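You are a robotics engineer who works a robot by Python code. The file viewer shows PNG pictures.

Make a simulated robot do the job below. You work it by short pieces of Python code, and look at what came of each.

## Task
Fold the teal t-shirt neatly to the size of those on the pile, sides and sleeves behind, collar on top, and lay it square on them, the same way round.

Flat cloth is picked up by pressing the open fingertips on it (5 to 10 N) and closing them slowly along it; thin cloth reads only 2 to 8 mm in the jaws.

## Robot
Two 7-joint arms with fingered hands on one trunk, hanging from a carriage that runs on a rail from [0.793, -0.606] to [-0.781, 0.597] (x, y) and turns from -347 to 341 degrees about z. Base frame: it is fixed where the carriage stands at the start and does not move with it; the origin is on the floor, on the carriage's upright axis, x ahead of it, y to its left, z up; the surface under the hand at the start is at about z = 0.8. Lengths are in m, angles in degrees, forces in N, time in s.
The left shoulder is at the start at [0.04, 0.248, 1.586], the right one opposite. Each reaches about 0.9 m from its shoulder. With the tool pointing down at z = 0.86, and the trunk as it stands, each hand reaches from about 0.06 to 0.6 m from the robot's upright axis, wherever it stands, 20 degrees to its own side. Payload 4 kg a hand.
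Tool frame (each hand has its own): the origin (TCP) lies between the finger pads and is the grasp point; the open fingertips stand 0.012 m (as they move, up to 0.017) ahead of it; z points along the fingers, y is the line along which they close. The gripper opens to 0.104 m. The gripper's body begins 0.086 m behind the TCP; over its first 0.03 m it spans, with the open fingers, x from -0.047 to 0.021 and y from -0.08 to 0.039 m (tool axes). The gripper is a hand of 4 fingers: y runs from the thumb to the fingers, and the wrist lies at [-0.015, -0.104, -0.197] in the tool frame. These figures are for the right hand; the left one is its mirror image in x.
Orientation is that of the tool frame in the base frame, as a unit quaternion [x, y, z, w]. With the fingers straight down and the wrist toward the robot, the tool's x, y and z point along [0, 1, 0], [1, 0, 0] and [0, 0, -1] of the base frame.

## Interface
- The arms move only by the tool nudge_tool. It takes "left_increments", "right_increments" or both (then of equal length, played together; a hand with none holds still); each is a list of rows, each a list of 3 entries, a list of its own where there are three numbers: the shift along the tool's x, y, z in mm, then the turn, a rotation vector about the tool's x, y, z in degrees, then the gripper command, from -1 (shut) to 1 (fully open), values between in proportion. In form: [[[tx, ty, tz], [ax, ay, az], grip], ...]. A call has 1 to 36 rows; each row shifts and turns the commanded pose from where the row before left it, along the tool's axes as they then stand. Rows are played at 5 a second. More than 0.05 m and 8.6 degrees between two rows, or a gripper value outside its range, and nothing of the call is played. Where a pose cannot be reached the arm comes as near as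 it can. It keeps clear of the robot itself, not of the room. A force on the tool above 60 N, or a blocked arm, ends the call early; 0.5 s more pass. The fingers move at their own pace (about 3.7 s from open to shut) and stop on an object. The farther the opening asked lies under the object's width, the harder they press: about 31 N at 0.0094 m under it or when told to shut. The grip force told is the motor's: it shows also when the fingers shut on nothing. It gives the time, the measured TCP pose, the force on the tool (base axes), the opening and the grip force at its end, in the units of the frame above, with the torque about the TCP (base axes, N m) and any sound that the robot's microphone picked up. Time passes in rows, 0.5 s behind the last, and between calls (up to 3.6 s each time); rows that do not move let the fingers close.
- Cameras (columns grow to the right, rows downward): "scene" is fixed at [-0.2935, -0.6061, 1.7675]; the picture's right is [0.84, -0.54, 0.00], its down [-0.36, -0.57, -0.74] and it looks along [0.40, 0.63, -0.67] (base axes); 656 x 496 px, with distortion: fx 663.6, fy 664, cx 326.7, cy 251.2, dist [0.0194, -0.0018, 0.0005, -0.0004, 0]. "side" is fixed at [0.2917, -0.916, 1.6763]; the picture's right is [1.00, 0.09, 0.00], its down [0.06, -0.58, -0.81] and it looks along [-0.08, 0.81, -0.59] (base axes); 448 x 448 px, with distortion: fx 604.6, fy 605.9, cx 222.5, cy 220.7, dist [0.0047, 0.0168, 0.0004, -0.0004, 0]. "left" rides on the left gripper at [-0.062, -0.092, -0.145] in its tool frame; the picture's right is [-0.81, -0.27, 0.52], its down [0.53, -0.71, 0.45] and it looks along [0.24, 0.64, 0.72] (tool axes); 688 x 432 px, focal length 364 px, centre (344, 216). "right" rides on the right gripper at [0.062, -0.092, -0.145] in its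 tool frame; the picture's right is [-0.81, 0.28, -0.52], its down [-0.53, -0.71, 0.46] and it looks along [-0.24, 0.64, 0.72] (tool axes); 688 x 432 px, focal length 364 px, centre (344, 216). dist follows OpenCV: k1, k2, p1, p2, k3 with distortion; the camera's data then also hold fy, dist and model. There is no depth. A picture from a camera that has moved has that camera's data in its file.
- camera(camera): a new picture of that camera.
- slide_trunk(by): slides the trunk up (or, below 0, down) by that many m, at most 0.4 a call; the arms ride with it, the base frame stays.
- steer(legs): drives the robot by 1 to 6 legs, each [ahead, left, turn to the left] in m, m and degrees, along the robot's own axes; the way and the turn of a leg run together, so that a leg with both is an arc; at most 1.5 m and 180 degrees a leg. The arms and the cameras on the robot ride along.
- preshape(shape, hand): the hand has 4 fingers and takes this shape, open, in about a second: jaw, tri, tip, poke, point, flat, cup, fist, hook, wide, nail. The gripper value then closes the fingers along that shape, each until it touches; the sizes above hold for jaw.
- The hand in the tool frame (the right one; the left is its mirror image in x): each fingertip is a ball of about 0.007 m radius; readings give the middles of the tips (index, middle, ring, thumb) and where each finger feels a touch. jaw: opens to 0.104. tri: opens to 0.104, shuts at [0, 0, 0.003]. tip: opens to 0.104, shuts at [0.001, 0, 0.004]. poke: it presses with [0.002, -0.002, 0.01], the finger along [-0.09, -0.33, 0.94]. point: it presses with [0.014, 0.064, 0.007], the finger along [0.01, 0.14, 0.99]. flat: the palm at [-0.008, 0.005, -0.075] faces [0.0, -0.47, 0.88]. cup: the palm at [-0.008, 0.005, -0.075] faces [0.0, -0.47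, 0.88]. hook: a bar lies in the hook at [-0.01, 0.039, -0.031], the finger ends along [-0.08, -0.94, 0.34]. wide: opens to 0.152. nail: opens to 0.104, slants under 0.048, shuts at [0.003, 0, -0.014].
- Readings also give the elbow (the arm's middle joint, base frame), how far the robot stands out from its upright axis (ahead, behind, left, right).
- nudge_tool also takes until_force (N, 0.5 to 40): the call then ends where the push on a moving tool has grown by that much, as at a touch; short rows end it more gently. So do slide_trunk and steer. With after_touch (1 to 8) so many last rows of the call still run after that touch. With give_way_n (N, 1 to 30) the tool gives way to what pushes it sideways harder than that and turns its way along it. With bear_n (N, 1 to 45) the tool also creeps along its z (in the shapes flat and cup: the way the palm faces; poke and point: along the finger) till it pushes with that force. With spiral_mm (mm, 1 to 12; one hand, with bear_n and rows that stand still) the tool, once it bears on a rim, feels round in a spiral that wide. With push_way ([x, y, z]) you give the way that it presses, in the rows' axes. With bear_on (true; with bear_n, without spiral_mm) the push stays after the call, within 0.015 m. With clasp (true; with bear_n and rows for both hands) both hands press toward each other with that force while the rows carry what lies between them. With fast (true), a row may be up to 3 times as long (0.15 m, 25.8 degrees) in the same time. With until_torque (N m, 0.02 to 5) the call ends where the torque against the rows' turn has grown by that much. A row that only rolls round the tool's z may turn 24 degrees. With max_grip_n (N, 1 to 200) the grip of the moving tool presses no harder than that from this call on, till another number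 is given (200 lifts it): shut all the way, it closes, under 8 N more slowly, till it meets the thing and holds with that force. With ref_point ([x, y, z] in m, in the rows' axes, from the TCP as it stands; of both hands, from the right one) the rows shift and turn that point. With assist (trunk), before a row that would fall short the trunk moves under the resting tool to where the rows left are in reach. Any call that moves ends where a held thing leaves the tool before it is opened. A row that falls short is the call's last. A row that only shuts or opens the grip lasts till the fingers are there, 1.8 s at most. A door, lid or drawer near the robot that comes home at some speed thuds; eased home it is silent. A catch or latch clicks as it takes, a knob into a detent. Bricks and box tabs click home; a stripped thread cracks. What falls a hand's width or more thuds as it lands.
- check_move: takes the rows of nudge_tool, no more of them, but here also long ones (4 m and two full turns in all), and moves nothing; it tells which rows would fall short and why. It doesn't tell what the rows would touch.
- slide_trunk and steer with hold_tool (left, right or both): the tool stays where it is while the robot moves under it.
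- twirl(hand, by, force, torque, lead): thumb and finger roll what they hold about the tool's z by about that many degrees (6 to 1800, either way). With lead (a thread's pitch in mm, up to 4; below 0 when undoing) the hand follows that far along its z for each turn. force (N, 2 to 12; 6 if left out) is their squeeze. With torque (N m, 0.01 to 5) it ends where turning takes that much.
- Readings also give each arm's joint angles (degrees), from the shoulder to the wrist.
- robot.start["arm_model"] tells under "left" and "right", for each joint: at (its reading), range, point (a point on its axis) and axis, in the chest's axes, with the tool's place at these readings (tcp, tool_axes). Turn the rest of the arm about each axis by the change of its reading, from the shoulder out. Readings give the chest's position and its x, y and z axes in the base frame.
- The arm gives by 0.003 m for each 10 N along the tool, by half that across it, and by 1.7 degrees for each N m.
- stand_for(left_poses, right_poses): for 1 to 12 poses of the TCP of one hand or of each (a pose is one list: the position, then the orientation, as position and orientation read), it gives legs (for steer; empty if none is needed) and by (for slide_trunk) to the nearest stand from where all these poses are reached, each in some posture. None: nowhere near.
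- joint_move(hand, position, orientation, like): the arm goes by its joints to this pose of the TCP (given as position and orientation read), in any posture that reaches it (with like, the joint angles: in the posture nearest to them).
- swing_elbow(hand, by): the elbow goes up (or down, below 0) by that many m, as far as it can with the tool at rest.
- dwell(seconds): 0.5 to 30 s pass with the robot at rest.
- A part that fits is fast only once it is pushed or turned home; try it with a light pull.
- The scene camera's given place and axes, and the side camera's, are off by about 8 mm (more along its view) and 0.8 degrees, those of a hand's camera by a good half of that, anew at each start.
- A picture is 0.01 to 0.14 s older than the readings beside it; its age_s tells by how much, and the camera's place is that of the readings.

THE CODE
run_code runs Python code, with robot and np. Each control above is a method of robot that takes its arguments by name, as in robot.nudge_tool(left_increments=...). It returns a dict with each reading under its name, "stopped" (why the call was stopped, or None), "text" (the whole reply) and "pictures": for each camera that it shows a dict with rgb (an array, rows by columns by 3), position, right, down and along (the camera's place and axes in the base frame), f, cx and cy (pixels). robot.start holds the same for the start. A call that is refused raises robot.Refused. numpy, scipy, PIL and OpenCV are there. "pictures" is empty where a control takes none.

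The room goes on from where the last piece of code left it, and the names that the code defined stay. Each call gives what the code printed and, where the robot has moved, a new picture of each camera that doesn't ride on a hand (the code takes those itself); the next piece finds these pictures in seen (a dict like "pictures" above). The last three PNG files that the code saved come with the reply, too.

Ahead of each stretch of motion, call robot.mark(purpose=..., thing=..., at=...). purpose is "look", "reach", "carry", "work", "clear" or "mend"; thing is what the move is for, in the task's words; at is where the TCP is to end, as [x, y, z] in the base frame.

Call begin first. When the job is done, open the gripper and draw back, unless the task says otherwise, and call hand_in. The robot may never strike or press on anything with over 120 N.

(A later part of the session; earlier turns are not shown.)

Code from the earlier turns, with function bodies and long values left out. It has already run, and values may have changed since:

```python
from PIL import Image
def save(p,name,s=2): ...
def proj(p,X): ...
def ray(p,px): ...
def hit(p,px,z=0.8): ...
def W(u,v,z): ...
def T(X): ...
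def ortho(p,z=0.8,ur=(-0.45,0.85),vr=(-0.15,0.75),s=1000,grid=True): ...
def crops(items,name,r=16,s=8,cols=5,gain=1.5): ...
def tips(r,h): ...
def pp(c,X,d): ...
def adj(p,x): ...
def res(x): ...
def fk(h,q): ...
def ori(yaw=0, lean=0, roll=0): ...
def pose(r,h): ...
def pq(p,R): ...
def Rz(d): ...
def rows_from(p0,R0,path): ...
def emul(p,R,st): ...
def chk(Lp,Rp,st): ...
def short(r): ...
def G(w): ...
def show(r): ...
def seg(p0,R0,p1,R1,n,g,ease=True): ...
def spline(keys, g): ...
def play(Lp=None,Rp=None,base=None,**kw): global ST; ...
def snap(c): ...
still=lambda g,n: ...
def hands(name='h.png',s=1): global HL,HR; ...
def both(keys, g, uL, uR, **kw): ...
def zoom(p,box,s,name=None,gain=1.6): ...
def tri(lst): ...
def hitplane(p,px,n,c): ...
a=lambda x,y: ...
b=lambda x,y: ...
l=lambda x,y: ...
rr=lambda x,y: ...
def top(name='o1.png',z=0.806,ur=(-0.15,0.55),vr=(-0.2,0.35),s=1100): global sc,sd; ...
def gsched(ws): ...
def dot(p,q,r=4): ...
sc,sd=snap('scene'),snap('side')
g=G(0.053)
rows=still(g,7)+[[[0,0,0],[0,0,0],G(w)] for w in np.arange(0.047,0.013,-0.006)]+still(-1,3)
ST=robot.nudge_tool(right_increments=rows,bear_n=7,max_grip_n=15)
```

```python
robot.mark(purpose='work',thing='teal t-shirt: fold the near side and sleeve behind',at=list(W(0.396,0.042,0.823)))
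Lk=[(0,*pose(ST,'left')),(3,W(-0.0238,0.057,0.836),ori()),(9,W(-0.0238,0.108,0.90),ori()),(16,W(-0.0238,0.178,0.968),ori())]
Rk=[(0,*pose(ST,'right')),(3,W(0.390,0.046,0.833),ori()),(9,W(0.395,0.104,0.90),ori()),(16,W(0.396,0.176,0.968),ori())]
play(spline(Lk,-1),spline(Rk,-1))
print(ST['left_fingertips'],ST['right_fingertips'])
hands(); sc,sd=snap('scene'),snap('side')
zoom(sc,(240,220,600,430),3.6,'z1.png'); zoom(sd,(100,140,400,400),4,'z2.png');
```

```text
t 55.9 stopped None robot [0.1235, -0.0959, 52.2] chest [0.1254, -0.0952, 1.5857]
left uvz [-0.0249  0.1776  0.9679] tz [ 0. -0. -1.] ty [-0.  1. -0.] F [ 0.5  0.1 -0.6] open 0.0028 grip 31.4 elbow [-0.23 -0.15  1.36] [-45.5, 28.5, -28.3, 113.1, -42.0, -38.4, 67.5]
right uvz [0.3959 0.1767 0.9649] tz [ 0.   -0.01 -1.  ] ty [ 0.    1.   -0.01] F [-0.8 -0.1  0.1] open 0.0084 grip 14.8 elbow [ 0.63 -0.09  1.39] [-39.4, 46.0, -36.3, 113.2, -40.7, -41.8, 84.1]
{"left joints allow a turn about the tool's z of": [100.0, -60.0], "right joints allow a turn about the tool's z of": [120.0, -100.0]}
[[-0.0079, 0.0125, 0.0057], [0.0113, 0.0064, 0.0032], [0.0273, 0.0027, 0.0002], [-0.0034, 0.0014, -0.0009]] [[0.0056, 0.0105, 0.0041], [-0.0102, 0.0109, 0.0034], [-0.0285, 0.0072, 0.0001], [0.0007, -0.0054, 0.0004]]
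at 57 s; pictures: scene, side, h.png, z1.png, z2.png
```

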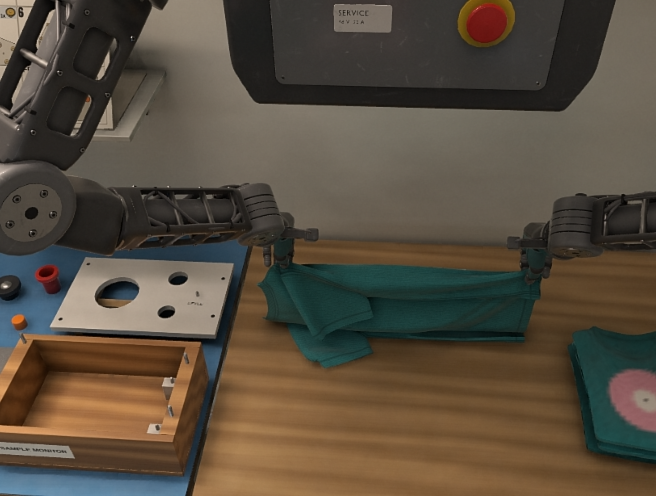

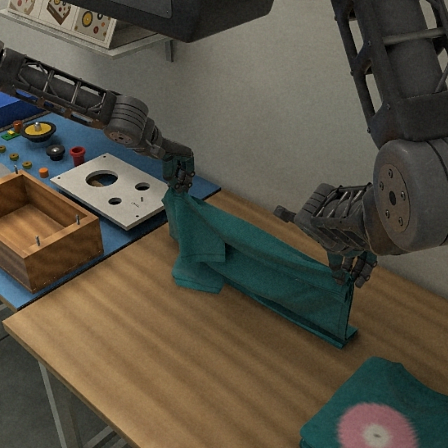

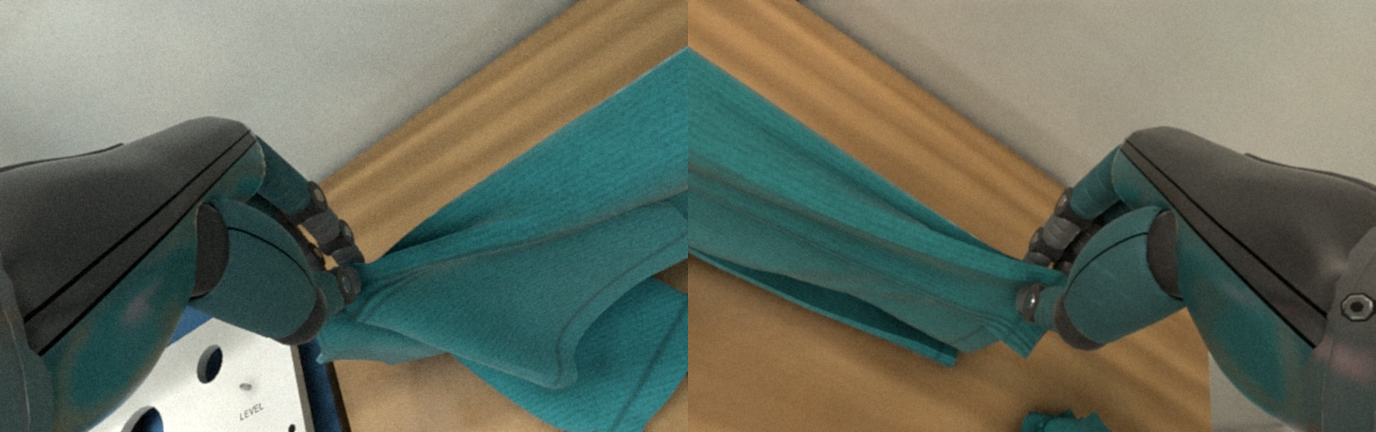

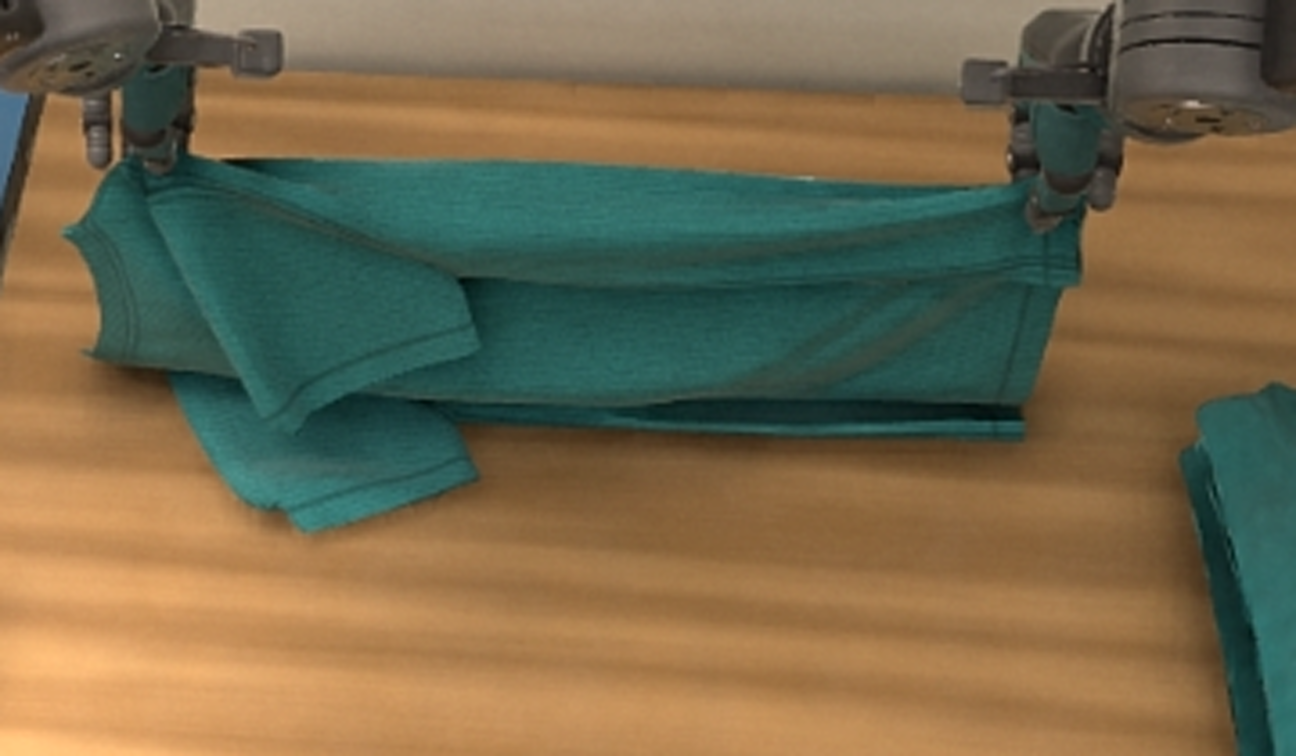

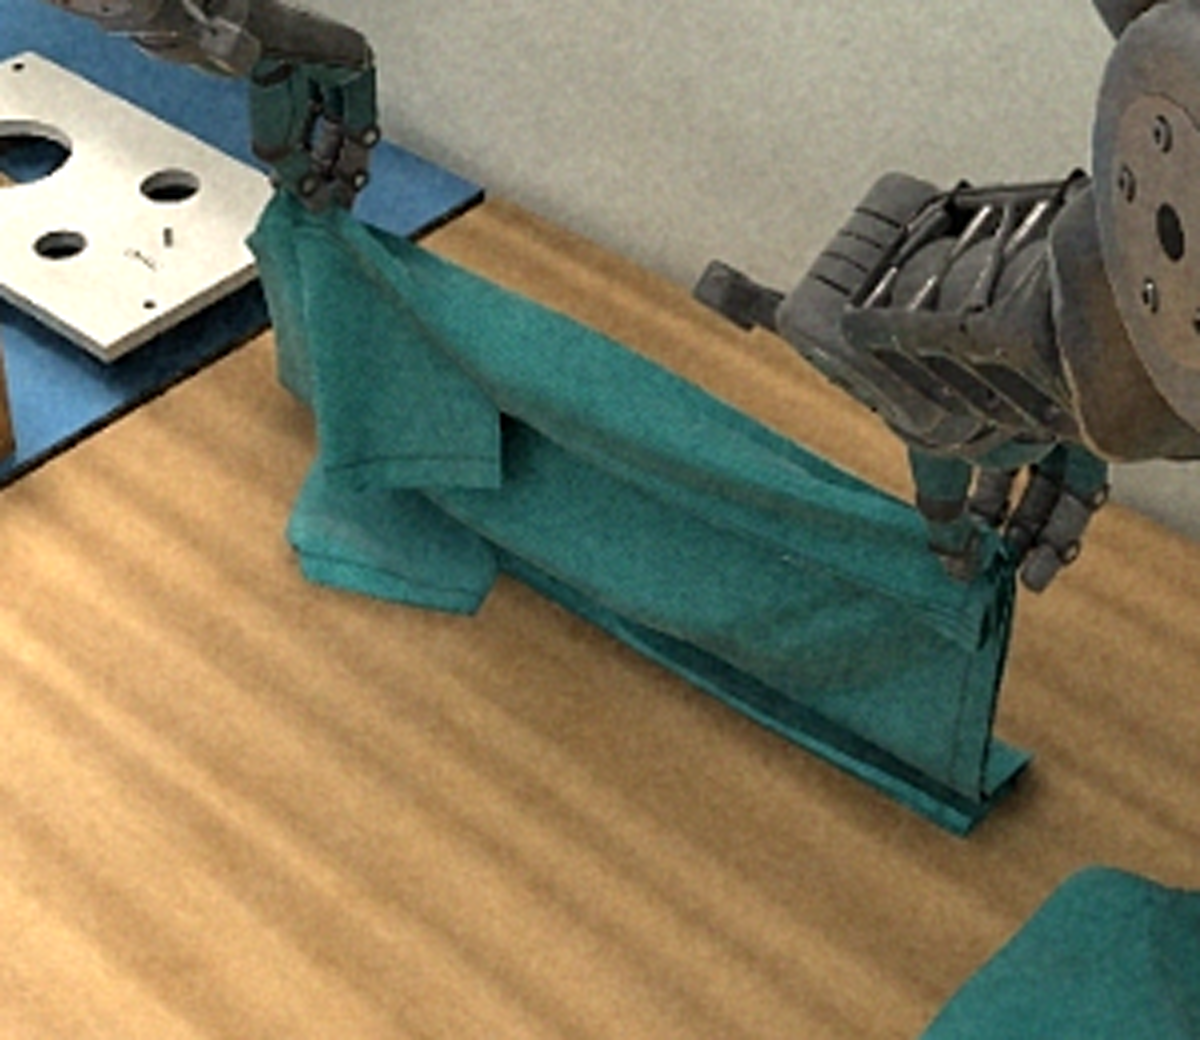

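```python
a=lambda x,y:(240+x/3.6-.36,220+y/3.6-.36); b=lambda x,y:(100+x/4-.37,140+y/4-.37)
print('sleeve tip',tri([(sc,a(291,434)),(sd,b(331,490)),(HL,(568,388))]),tri([(sc,a(291,434)),(sd,b(331,490))]))
print('sleeve low corner',tri([(sc,a(479,351)),(sd,b(500,489))]))
print('armpit',tri([(sc,a(460,278)),(sd,b(500,413))]))
print('flap corner',tri([(sc,a(1080,286)),(sd,b(980,648)),(HR,(1031-688,357))]))
print('1st sleeve corner',tri([(sc,a(480,480)),(sd,b(475,614))]), T(hit(sc,a(308,533),0.803)))
print('1st flap corner',tri([(sc,a(1024,440)),(sd,b(967,835))]), T(hit(sd,b(1033,757),0.815)))
```

```text
sleeve tip (array([0.0398, 0.1194, 0.8355]), [array([-1.4, -0.4]), array([0.5, 0.2]), array([3.4, 0.4])]) (array([0.0428, 0.1151, 0.8402]), [array([ 0. , -0.1]), array([-0.1,  0.1])])
sleeve low corner (array([0.1343, 0.1499, 0.8707]), [array([ 0. , -0.3]), array([-0.1,  0.2])])
armpit (array([0.1234, 0.1625, 0.9083]), [array([-0. ,  0.1]), array([ 0. , -0.1])])
flap corner (array([0.4167, 0.1561, 0.9351]), [array([ 0.7, -1.5]), array([0.2, 0.5]), array([-4.8,  1.6])])
1st sleeve corner (array([0.1377, 0.1258, 0.801 ]), [array([ 0. , -0.7]), array([-0.3,  0.5])]) [0.0534 0.0829 0.803 ]
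1st flap corner (array([0.4157, 0.1719, 0.8015]), [array([-0. , -0.6]), array([-0.3,  0.5])]) [0.4168 0.2255 0.815 ]
at 57 s; pictures: none, as the robot has not moved
```

```python
Lk=[(0,*pose(ST,'left')),(4,W(-0.0242,0.222,0.966),ori(0,-6)),(8,W(-0.0242,0.236,0.936),ori(0,-14))]
Rk=[(0,*pose(ST,'right')),(4,W(0.396,0.198,0.960),ori(0,-6)),(8,W(0.396,0.204,0.934),ori(0,-14))]
play(spline(Lk,-1),spline(Rk,-1))
hands(); sc,sd=snap('scene'),snap('side')
zoom(sc,(240,220,600,430),3.6,'z1.png'); zoom(sd,(100,140,400,400),4,'z2.png');
```

```text
t 58.9 stopped None robot [0.1235, -0.0959, 52.2] chest [0.1254, -0.095, 1.5861]
left uvz [-0.0238  0.237   0.9362] tz [-0.    0.24 -0.97] ty [0.   0.97 0.24] F [ 0.4  0.  -0.2] open 0.0022 grip 31.2 elbow [-0.18 -0.14  1.33] [-40.9, 17.6, -23.1, 98.4, -75.5, -24.7, 91.1]
right uvz [0.3957 0.204  0.9335] tz [-0.    0.24 -0.97] ty [-0.    0.97  0.24] F [-0.5  0.3  0.1] open 0.0084 grip 15.6 elbow [ 0.58 -0.11  1.36] [-38.6, 36.5, -34.5, 98.8, -77.1, -35.1, 110.7]
{"left joints allow a turn about the tool's z of": [120.0, -50.0], "right joints allow a turn about the tool's z of": [110.0, -120.0]}
at 59 s; pictures: scene, side, h.png, z1.png, z2.png
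```

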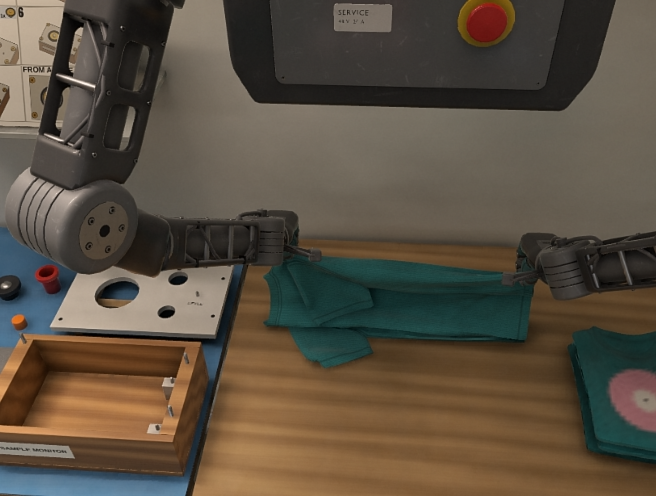

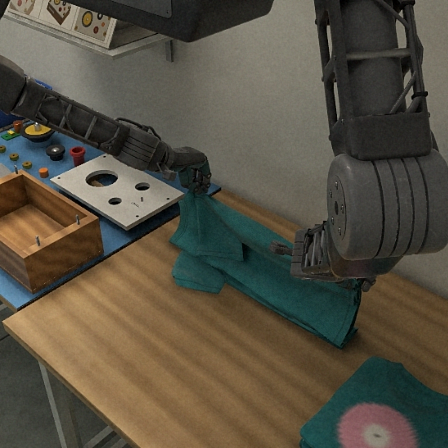

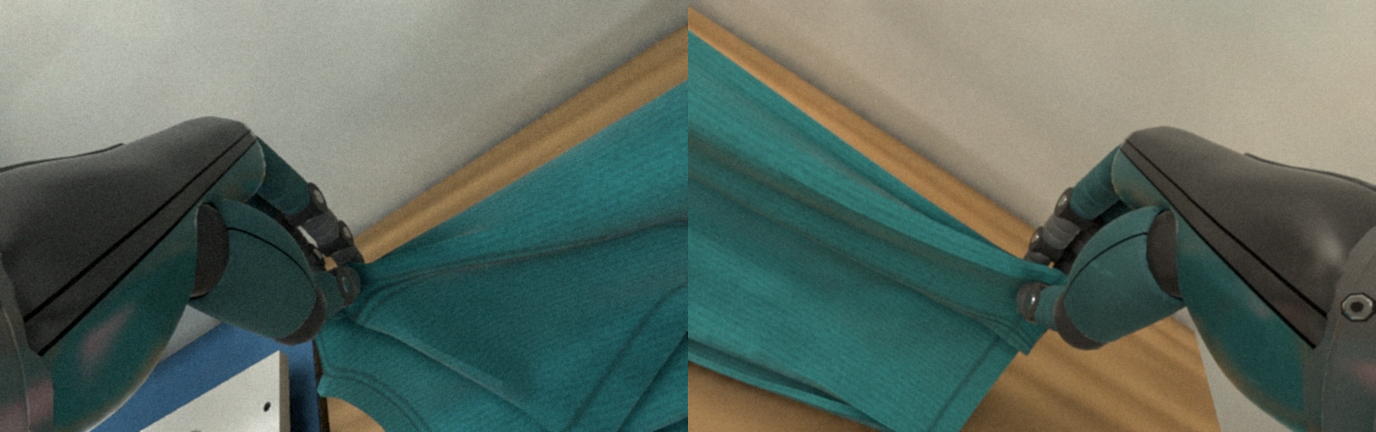

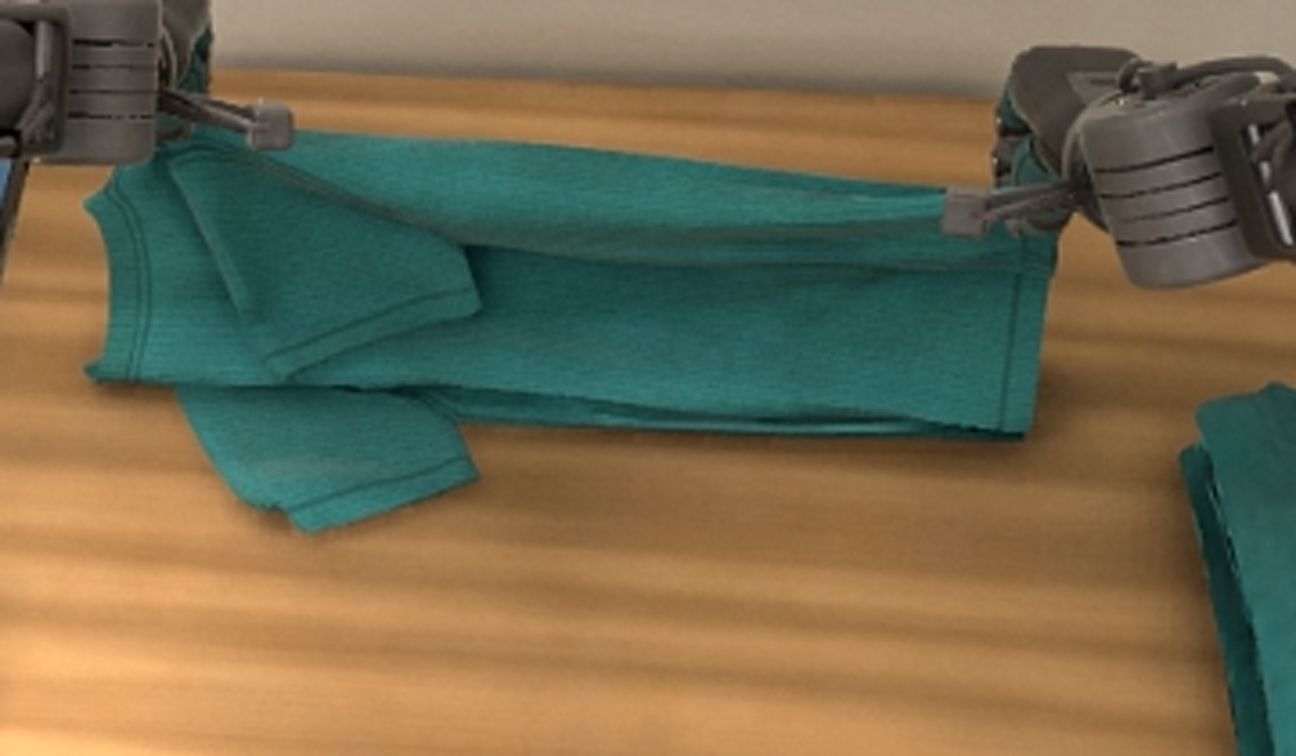

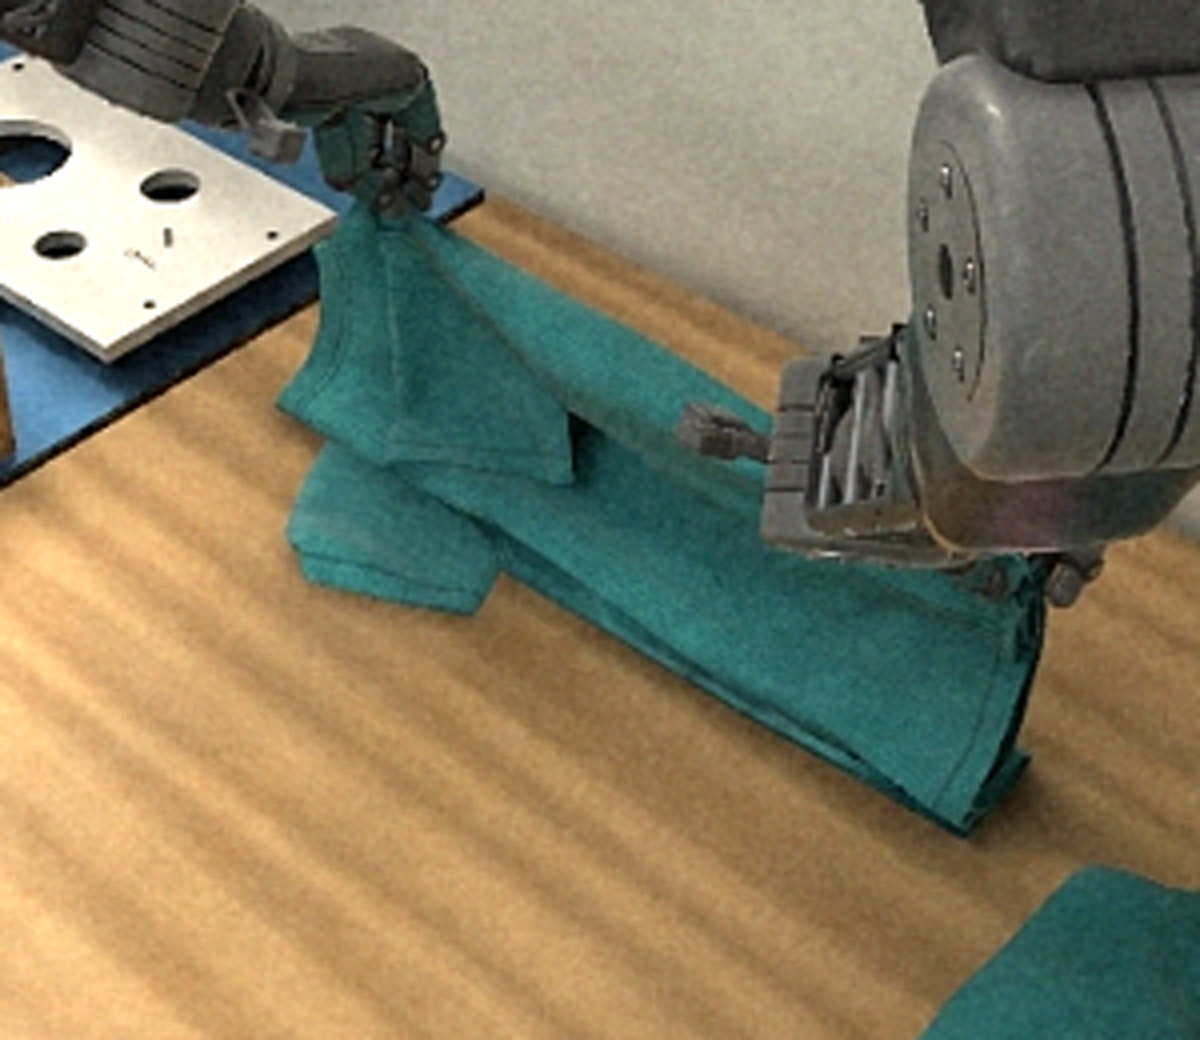

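```python
print('sleeve tip',tri([(sc,a(280,379)),(sd,b(388,463))]))
print('sleeve low corner',tri([(sc,a(482,311)),(sd,b(573,484))]))
print('armpit',tri([(sc,a(463,246)),(sd,b(569,413))]))
print('collar',tri([(sc,a(86,372)),(sd,b(276,406))]))
print('hem bulge',tri([(sc,a(1032,432)),(sd,b(960,822))]))
```

```text
sleeve tip (array([0.0316, 0.1688, 0.8199]), [array([ 0. , -0.3]), array([-0.1,  0.2])])
sleeve low corner (array([0.1349, 0.2071, 0.8388]), [array([ 0. , -0.4]), array([-0.2,  0.3])])
armpit (array([0.1236, 0.2163, 0.8766]), [array([ 0. , -0.2]), array([-0.1,  0.1])])
collar (array([-0.0744,  0.1821,  0.7989]), [array([-0. ,  0.8]), array([ 0.3, -0.5])])
hem bulge (array([0.4156, 0.1632, 0.8177]), [array([-0. , -0.5]), array([-0.2,  0.4])])
at 59 s; pictures: none, as the robot has not moved
```

```python
Lk=[(0,*pose(ST,'left')),(2,W(-0.0242,0.223,0.922),ori(0,-15)),(7,W(-0.0242,0.152,0.916),ori(0,-17)),(11,W(-0.0242,0.112,0.887),ori(0,-18))]
Rk=[(0,*pose(ST,'right')),(2,W(0.396,0.195,0.92),ori(0,-15)),(7,W(0.396,0.142,0.888),ori(0,-17)),(11,W(0.396,0.105,0.85),ori(0,-18))]
play(spline(Lk,-1),spline(Rk,-1))
hands(); sc,sd=snap('scene'),snap('side')
zoom(sc,(240,250,600,460),3.6,'z1.png'); zoom(sd,(100,160,400,420),4,'z2.png');
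```

```text
t 62.1 stopped None robot [0.1235, -0.0959, 52.2] chest [0.1255, -0.095, 1.5854]
left uvz [-0.0243  0.1118  0.8868] tz [-0.    0.31 -0.95] ty [-0.    0.95  0.31] F [ 0.3  0.2 -0.5] open 0.0022 grip 31.5 elbow [-0.2  -0.15  1.34] [-42.5, 22.0, -36.4, 81.1, -110.6, -42.4, 133.7]
right uvz [0.396  0.105  0.8507] tz [ 0.    0.3  -0.95] ty [-0.    0.95  0.3 ] F [-0.4  0.2  0.2] open 0.0081 grip 14.7 elbow [ 0.55 -0.11  1.33] [-33.2, 29.6, -47.5, 70.9, -105.4, -48.6, 143.7]
{"left joints allow a turn about the tool's z of": [300.0, -80.0], "right joints allow a turn about the tool's z of": [130.0, -290.0]}
at 62 s; pictures: scene, side, h.png, z1.png, z2.png
```

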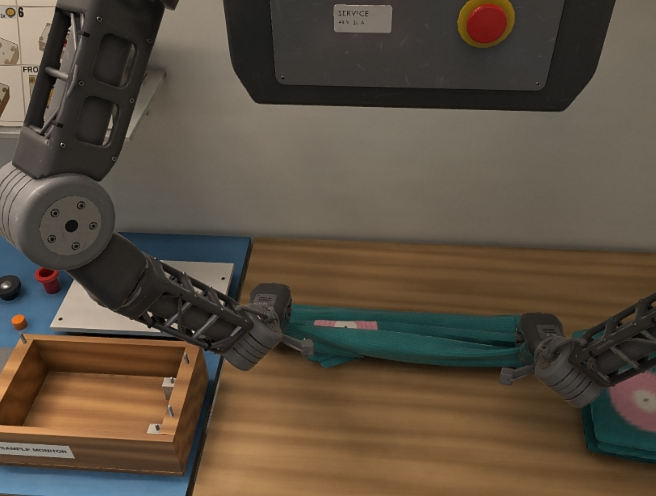

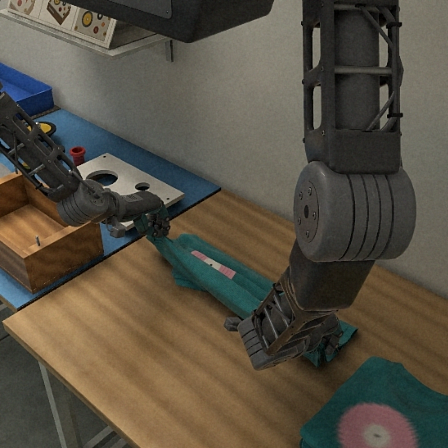

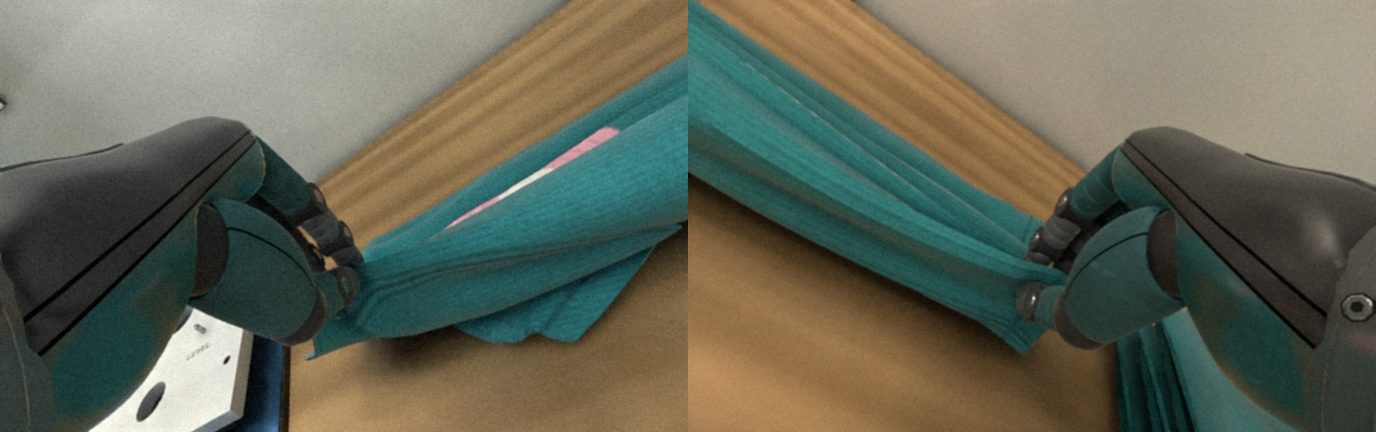

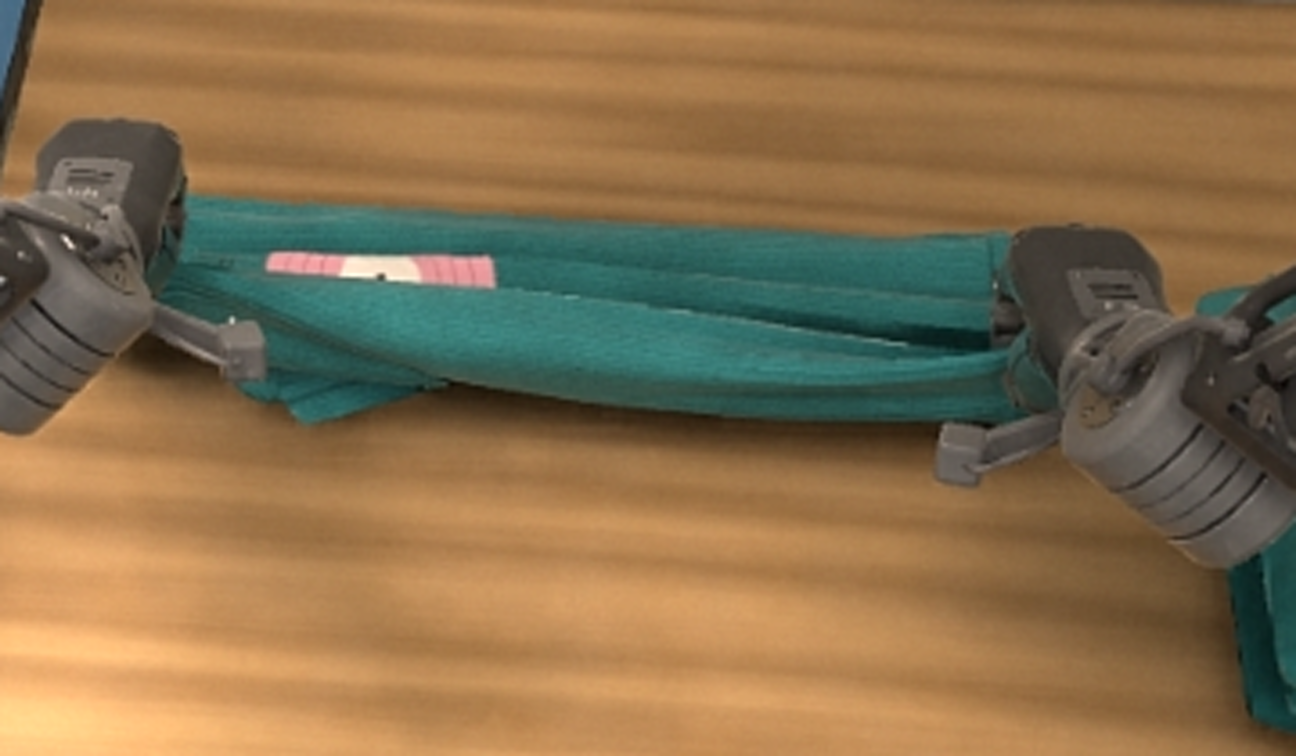

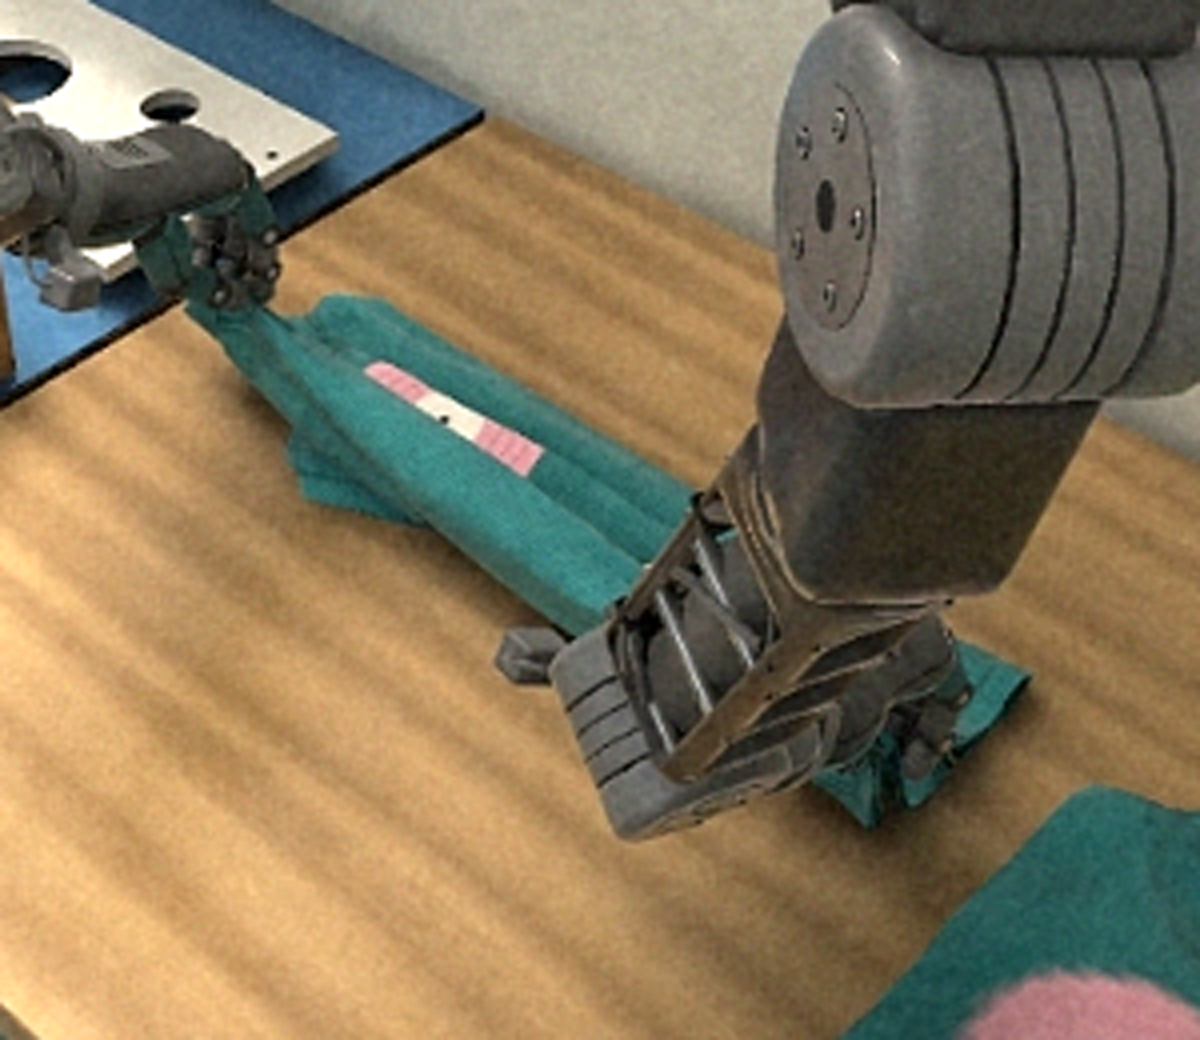

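```python
Lk=[(0,*pose(ST,'left')),(3,W(-0.0242,0.092,0.862),ori(0,-19)),(7,W(-0.0242,0.064,0.836),ori(0,-20)),(11,W(-0.0242,0.042,0.824),ori(0,-20))]
Rk=[(0,*pose(ST,'right')),(3,W(0.396,0.09,0.828),ori(0,-19)),(7,W(0.396,0.058,0.823),ori(0,-20)),(11,W(0.396,0.032,0.822),ori(0,-20))]
play(spline(Lk,-1),spline(Rk,-1))
hands(); top(ur=(-0.1,0.5),vr=(-0.08,0.28),s=1300,z=0.81)
zoom(sc,(240,270,600,440),3.6,'z1.png');
```

```text
t 65.1 stopped None robot [0.1235, -0.0959, 52.2] chest [0.1254, -0.0951, 1.5853]
left uvz [-0.024   0.0417  0.8237] tz [-0.    0.34 -0.94] ty [0.   0.94 0.34] F [0.2 0.4 0. ] open 0.0022 grip 30.9 elbow [-0.16 -0.11  1.31] [-33.2, 15.3, -46.7, 51.8, -119.9, -57.5, 152.4]
right uvz [0.3959 0.0321 0.8216] tz [-0.01  0.35 -0.94] ty [-0.    0.94  0.35] F [-0.5  0.1  0. ] open 0.0081 grip 15.2 elbow [ 0.51 -0.1   1.31] [-30.3, 22.5, -55.1, 50.0, -113.6, -61.5, 157.7]
{"left joints allow a turn about the tool's z of": [290.0, -60.0], "right joints allow a turn about the tool's z of": [40.0, -280.0]}
at 65 s; pictures: scene, side, h.png, o1.png, z1.png
```

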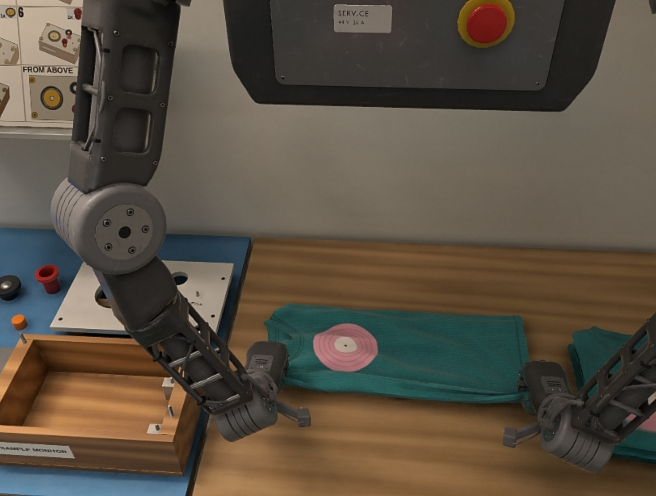

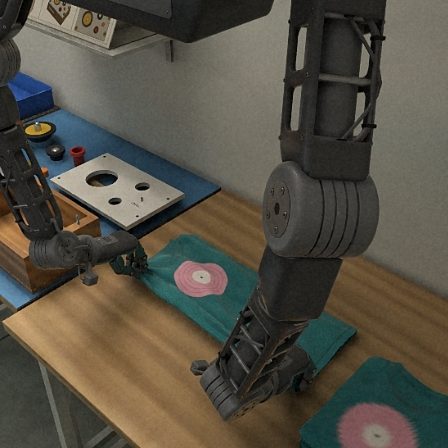

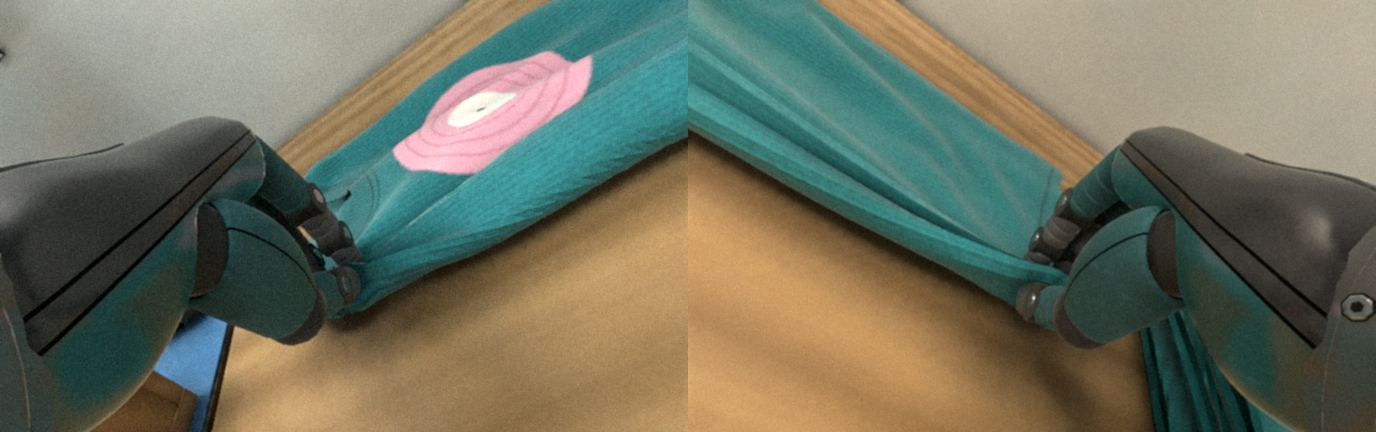

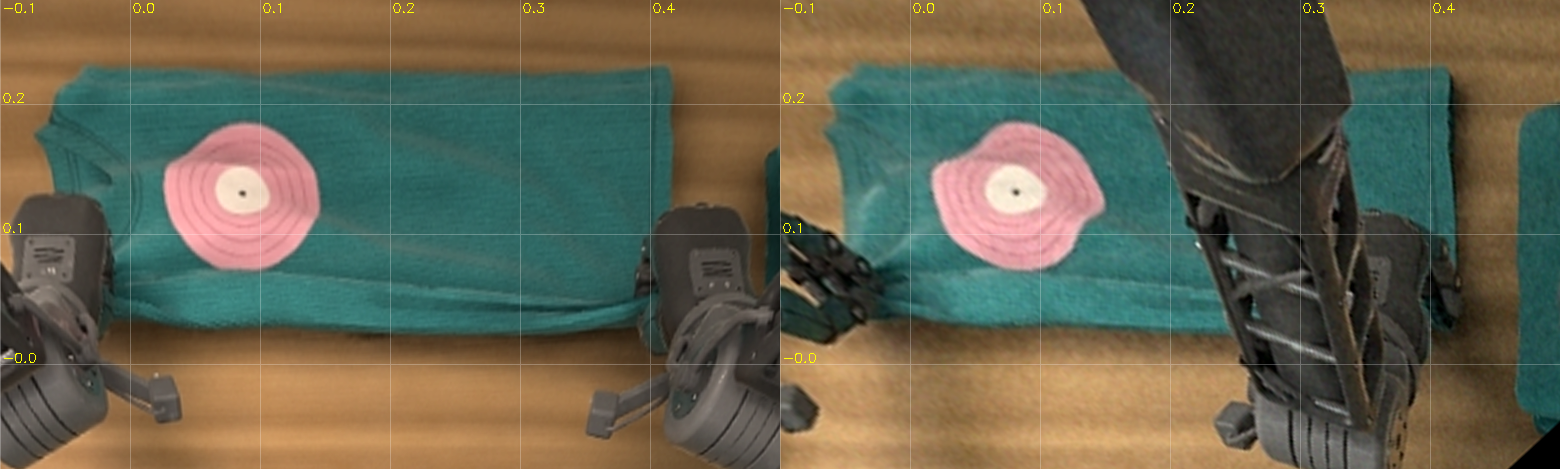

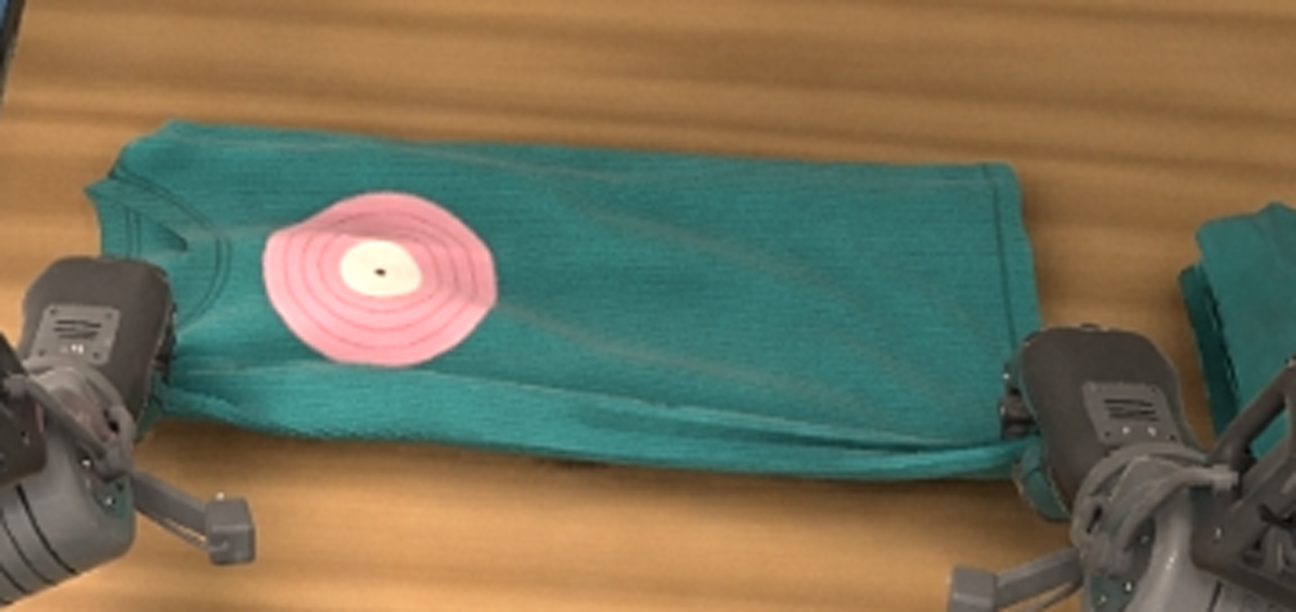

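```python
robot.mark(purpose='clear',thing='teal t-shirt, near fold',at=list(W(0.396,0.015,0.89)))
gs=gsched([0.015,0.021,0.027,0.033,0.033,0.036,0.042,0.048,0.054,0.06])
Lk=[(0,*pose(ST,'left')),(5,W(-0.0242,0.034,0.827),ori(0,-20)),(8,W(-0.0242,0.024,0.853),ori(0,-17)),(12,W(-0.0242,0.03,0.90),ori(0,-8))]
Rk=[(0,*pose(ST,'right')),(5,W(0.396,0.024,0.825),ori(0,-20)),(8,W(0.396,0.014,0.853),ori(0,-17)),(12,W(0.396,0.02,0.90),ori(0,-8))]
play(spline(Lk,gs),spline(Rk,gs))
hands(); top(ur=(-0.1,0.5),vr=(-0.08,0.28),s=1300,z=0.81)
zoom(sc,(240,270,600,440),3.6,'z1.png');
```

```text
t 68.0 stopped None robot [0.1235, -0.0959, 52.2] chest [0.1254, -0.0953, 1.5863]
left uvz [-0.0245  0.0299  0.9006] tz [ 0.    0.15 -0.99] ty [-0.    0.99  0.15] F [-0.3 -0.1  0. ] open 0.0592 grip 0.1 elbow [-0.21 -0.18  1.38] [-52.4, 23.7, -34.7, 88.2, -103.8, -39.0, 126.3]
right uvz [0.3963 0.0206 0.9003] tz [ 0.    0.14 -0.99] ty [0.01 0.99 0.14] F [0.  0.1 0. ] open 0.0586 grip 0.1 elbow [ 0.58 -0.15  1.39] [-48.2, 36.3, -43.5, 88.4, -95.2, -45.8, 131.1]
{"left joints allow a turn about the tool's z of": [300.0, -80.0], "right joints allow a turn about the tool's z of": [130.0, -290.0]}
at 68 s; pictures: scene, side, h.png, o1.png, z1.png
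```

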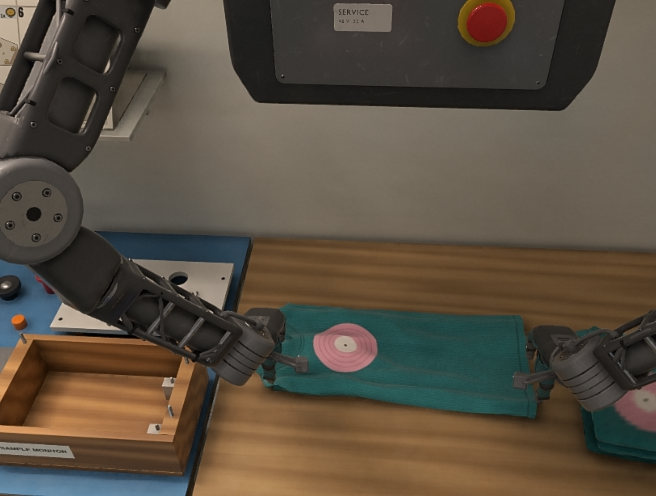

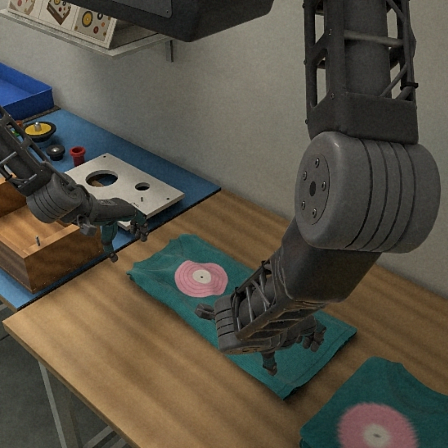

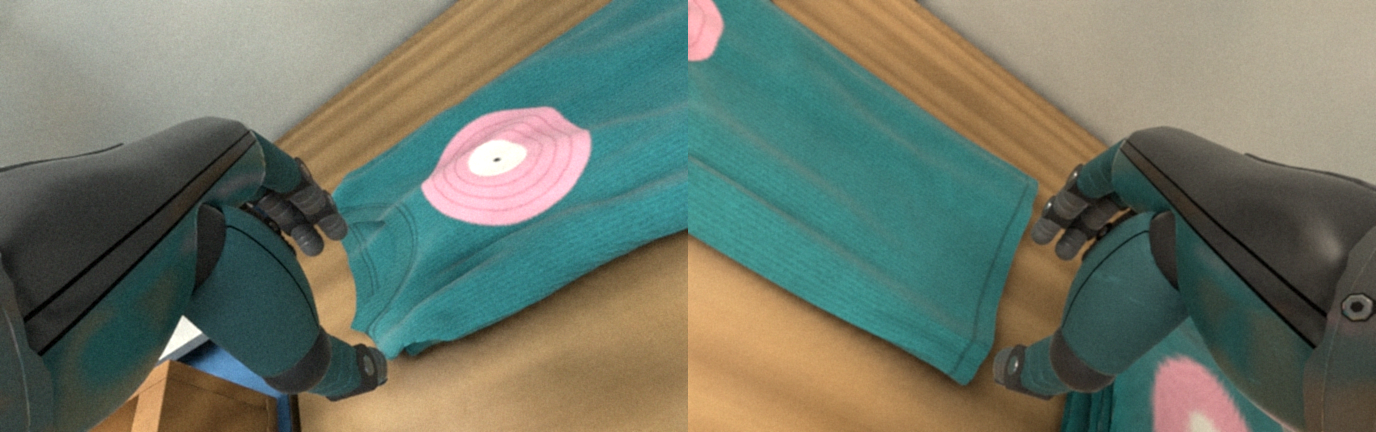

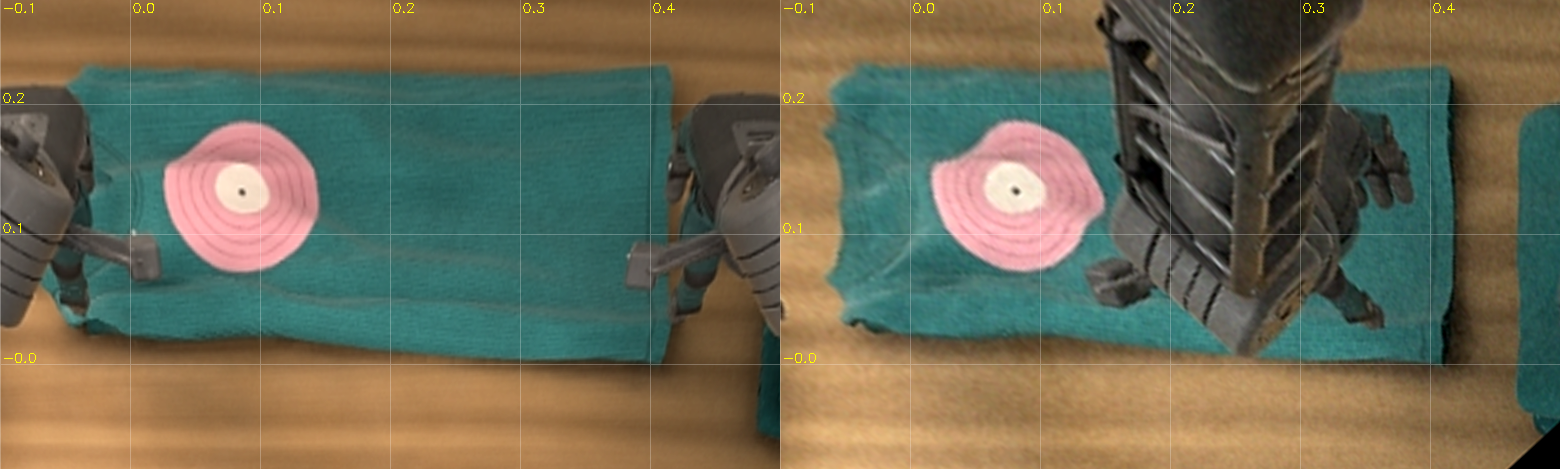

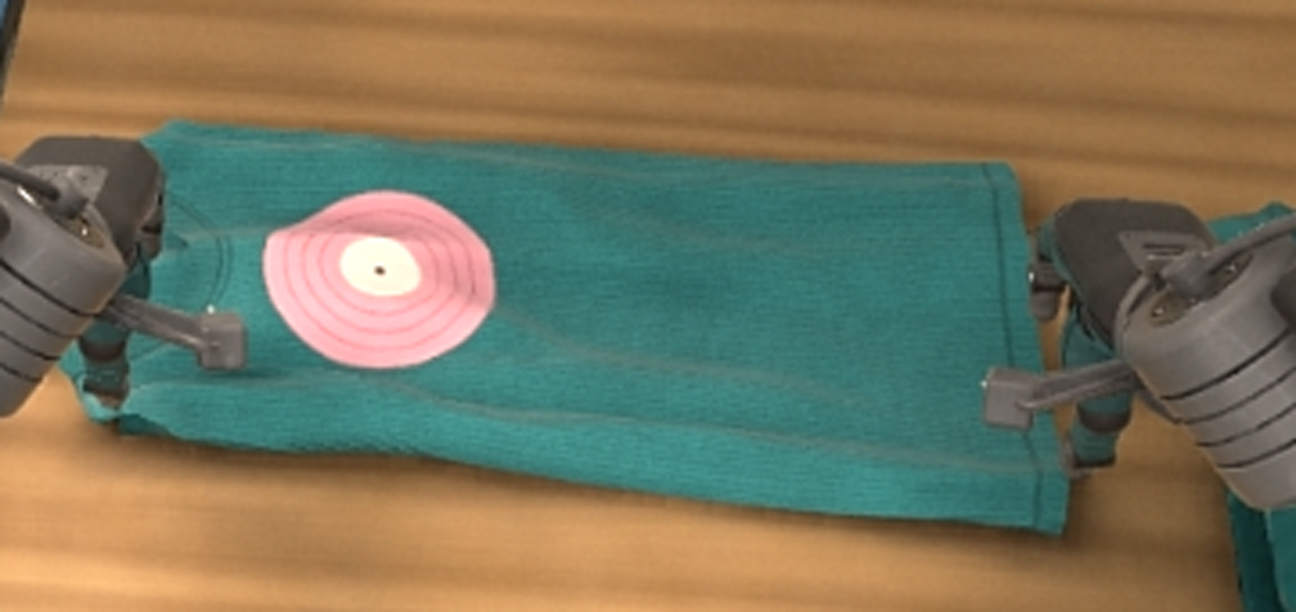

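```python
print('print',tri([(sc,dot(sc,(345,344.5))),(sd,dot(sd,(203,276.5),3))]),tri([(sc,dot(sc,(345,344.5))),(sd,dot(sd,(203,276.5),3)),(HL,dot(HL,(496,159)))]))
zoom(sd,(110,215,380,415),5,'z1.png')
Image.fromarray(np.hstack([zoom(HL,(300,40,688,400),2),zoom(HR,(0,40,388,400),2)])).save('z2.png')
Image.fromarray(np.hstack([ortho(HL,0.81,ur=(-0.1,0.2),vr=(-0.03,0.27),s=2400),ortho(HR,0.81,ur=(0.13,0.46),vr=(-0.03,0.27),s=2400)])).save('z3.png')
```

```text
print (array([0.0861, 0.1284, 0.8156]), [array([ 0. , -0.2]), array([-0.1,  0.1])]) (array([0.0859, 0.1291, 0.8165]), [array([-0.1, -0.8]), array([ 0.1, -0.4]), array([2.2, 2.2])])
at 68 s; pictures: z1.png, z2.png, z3.png
```

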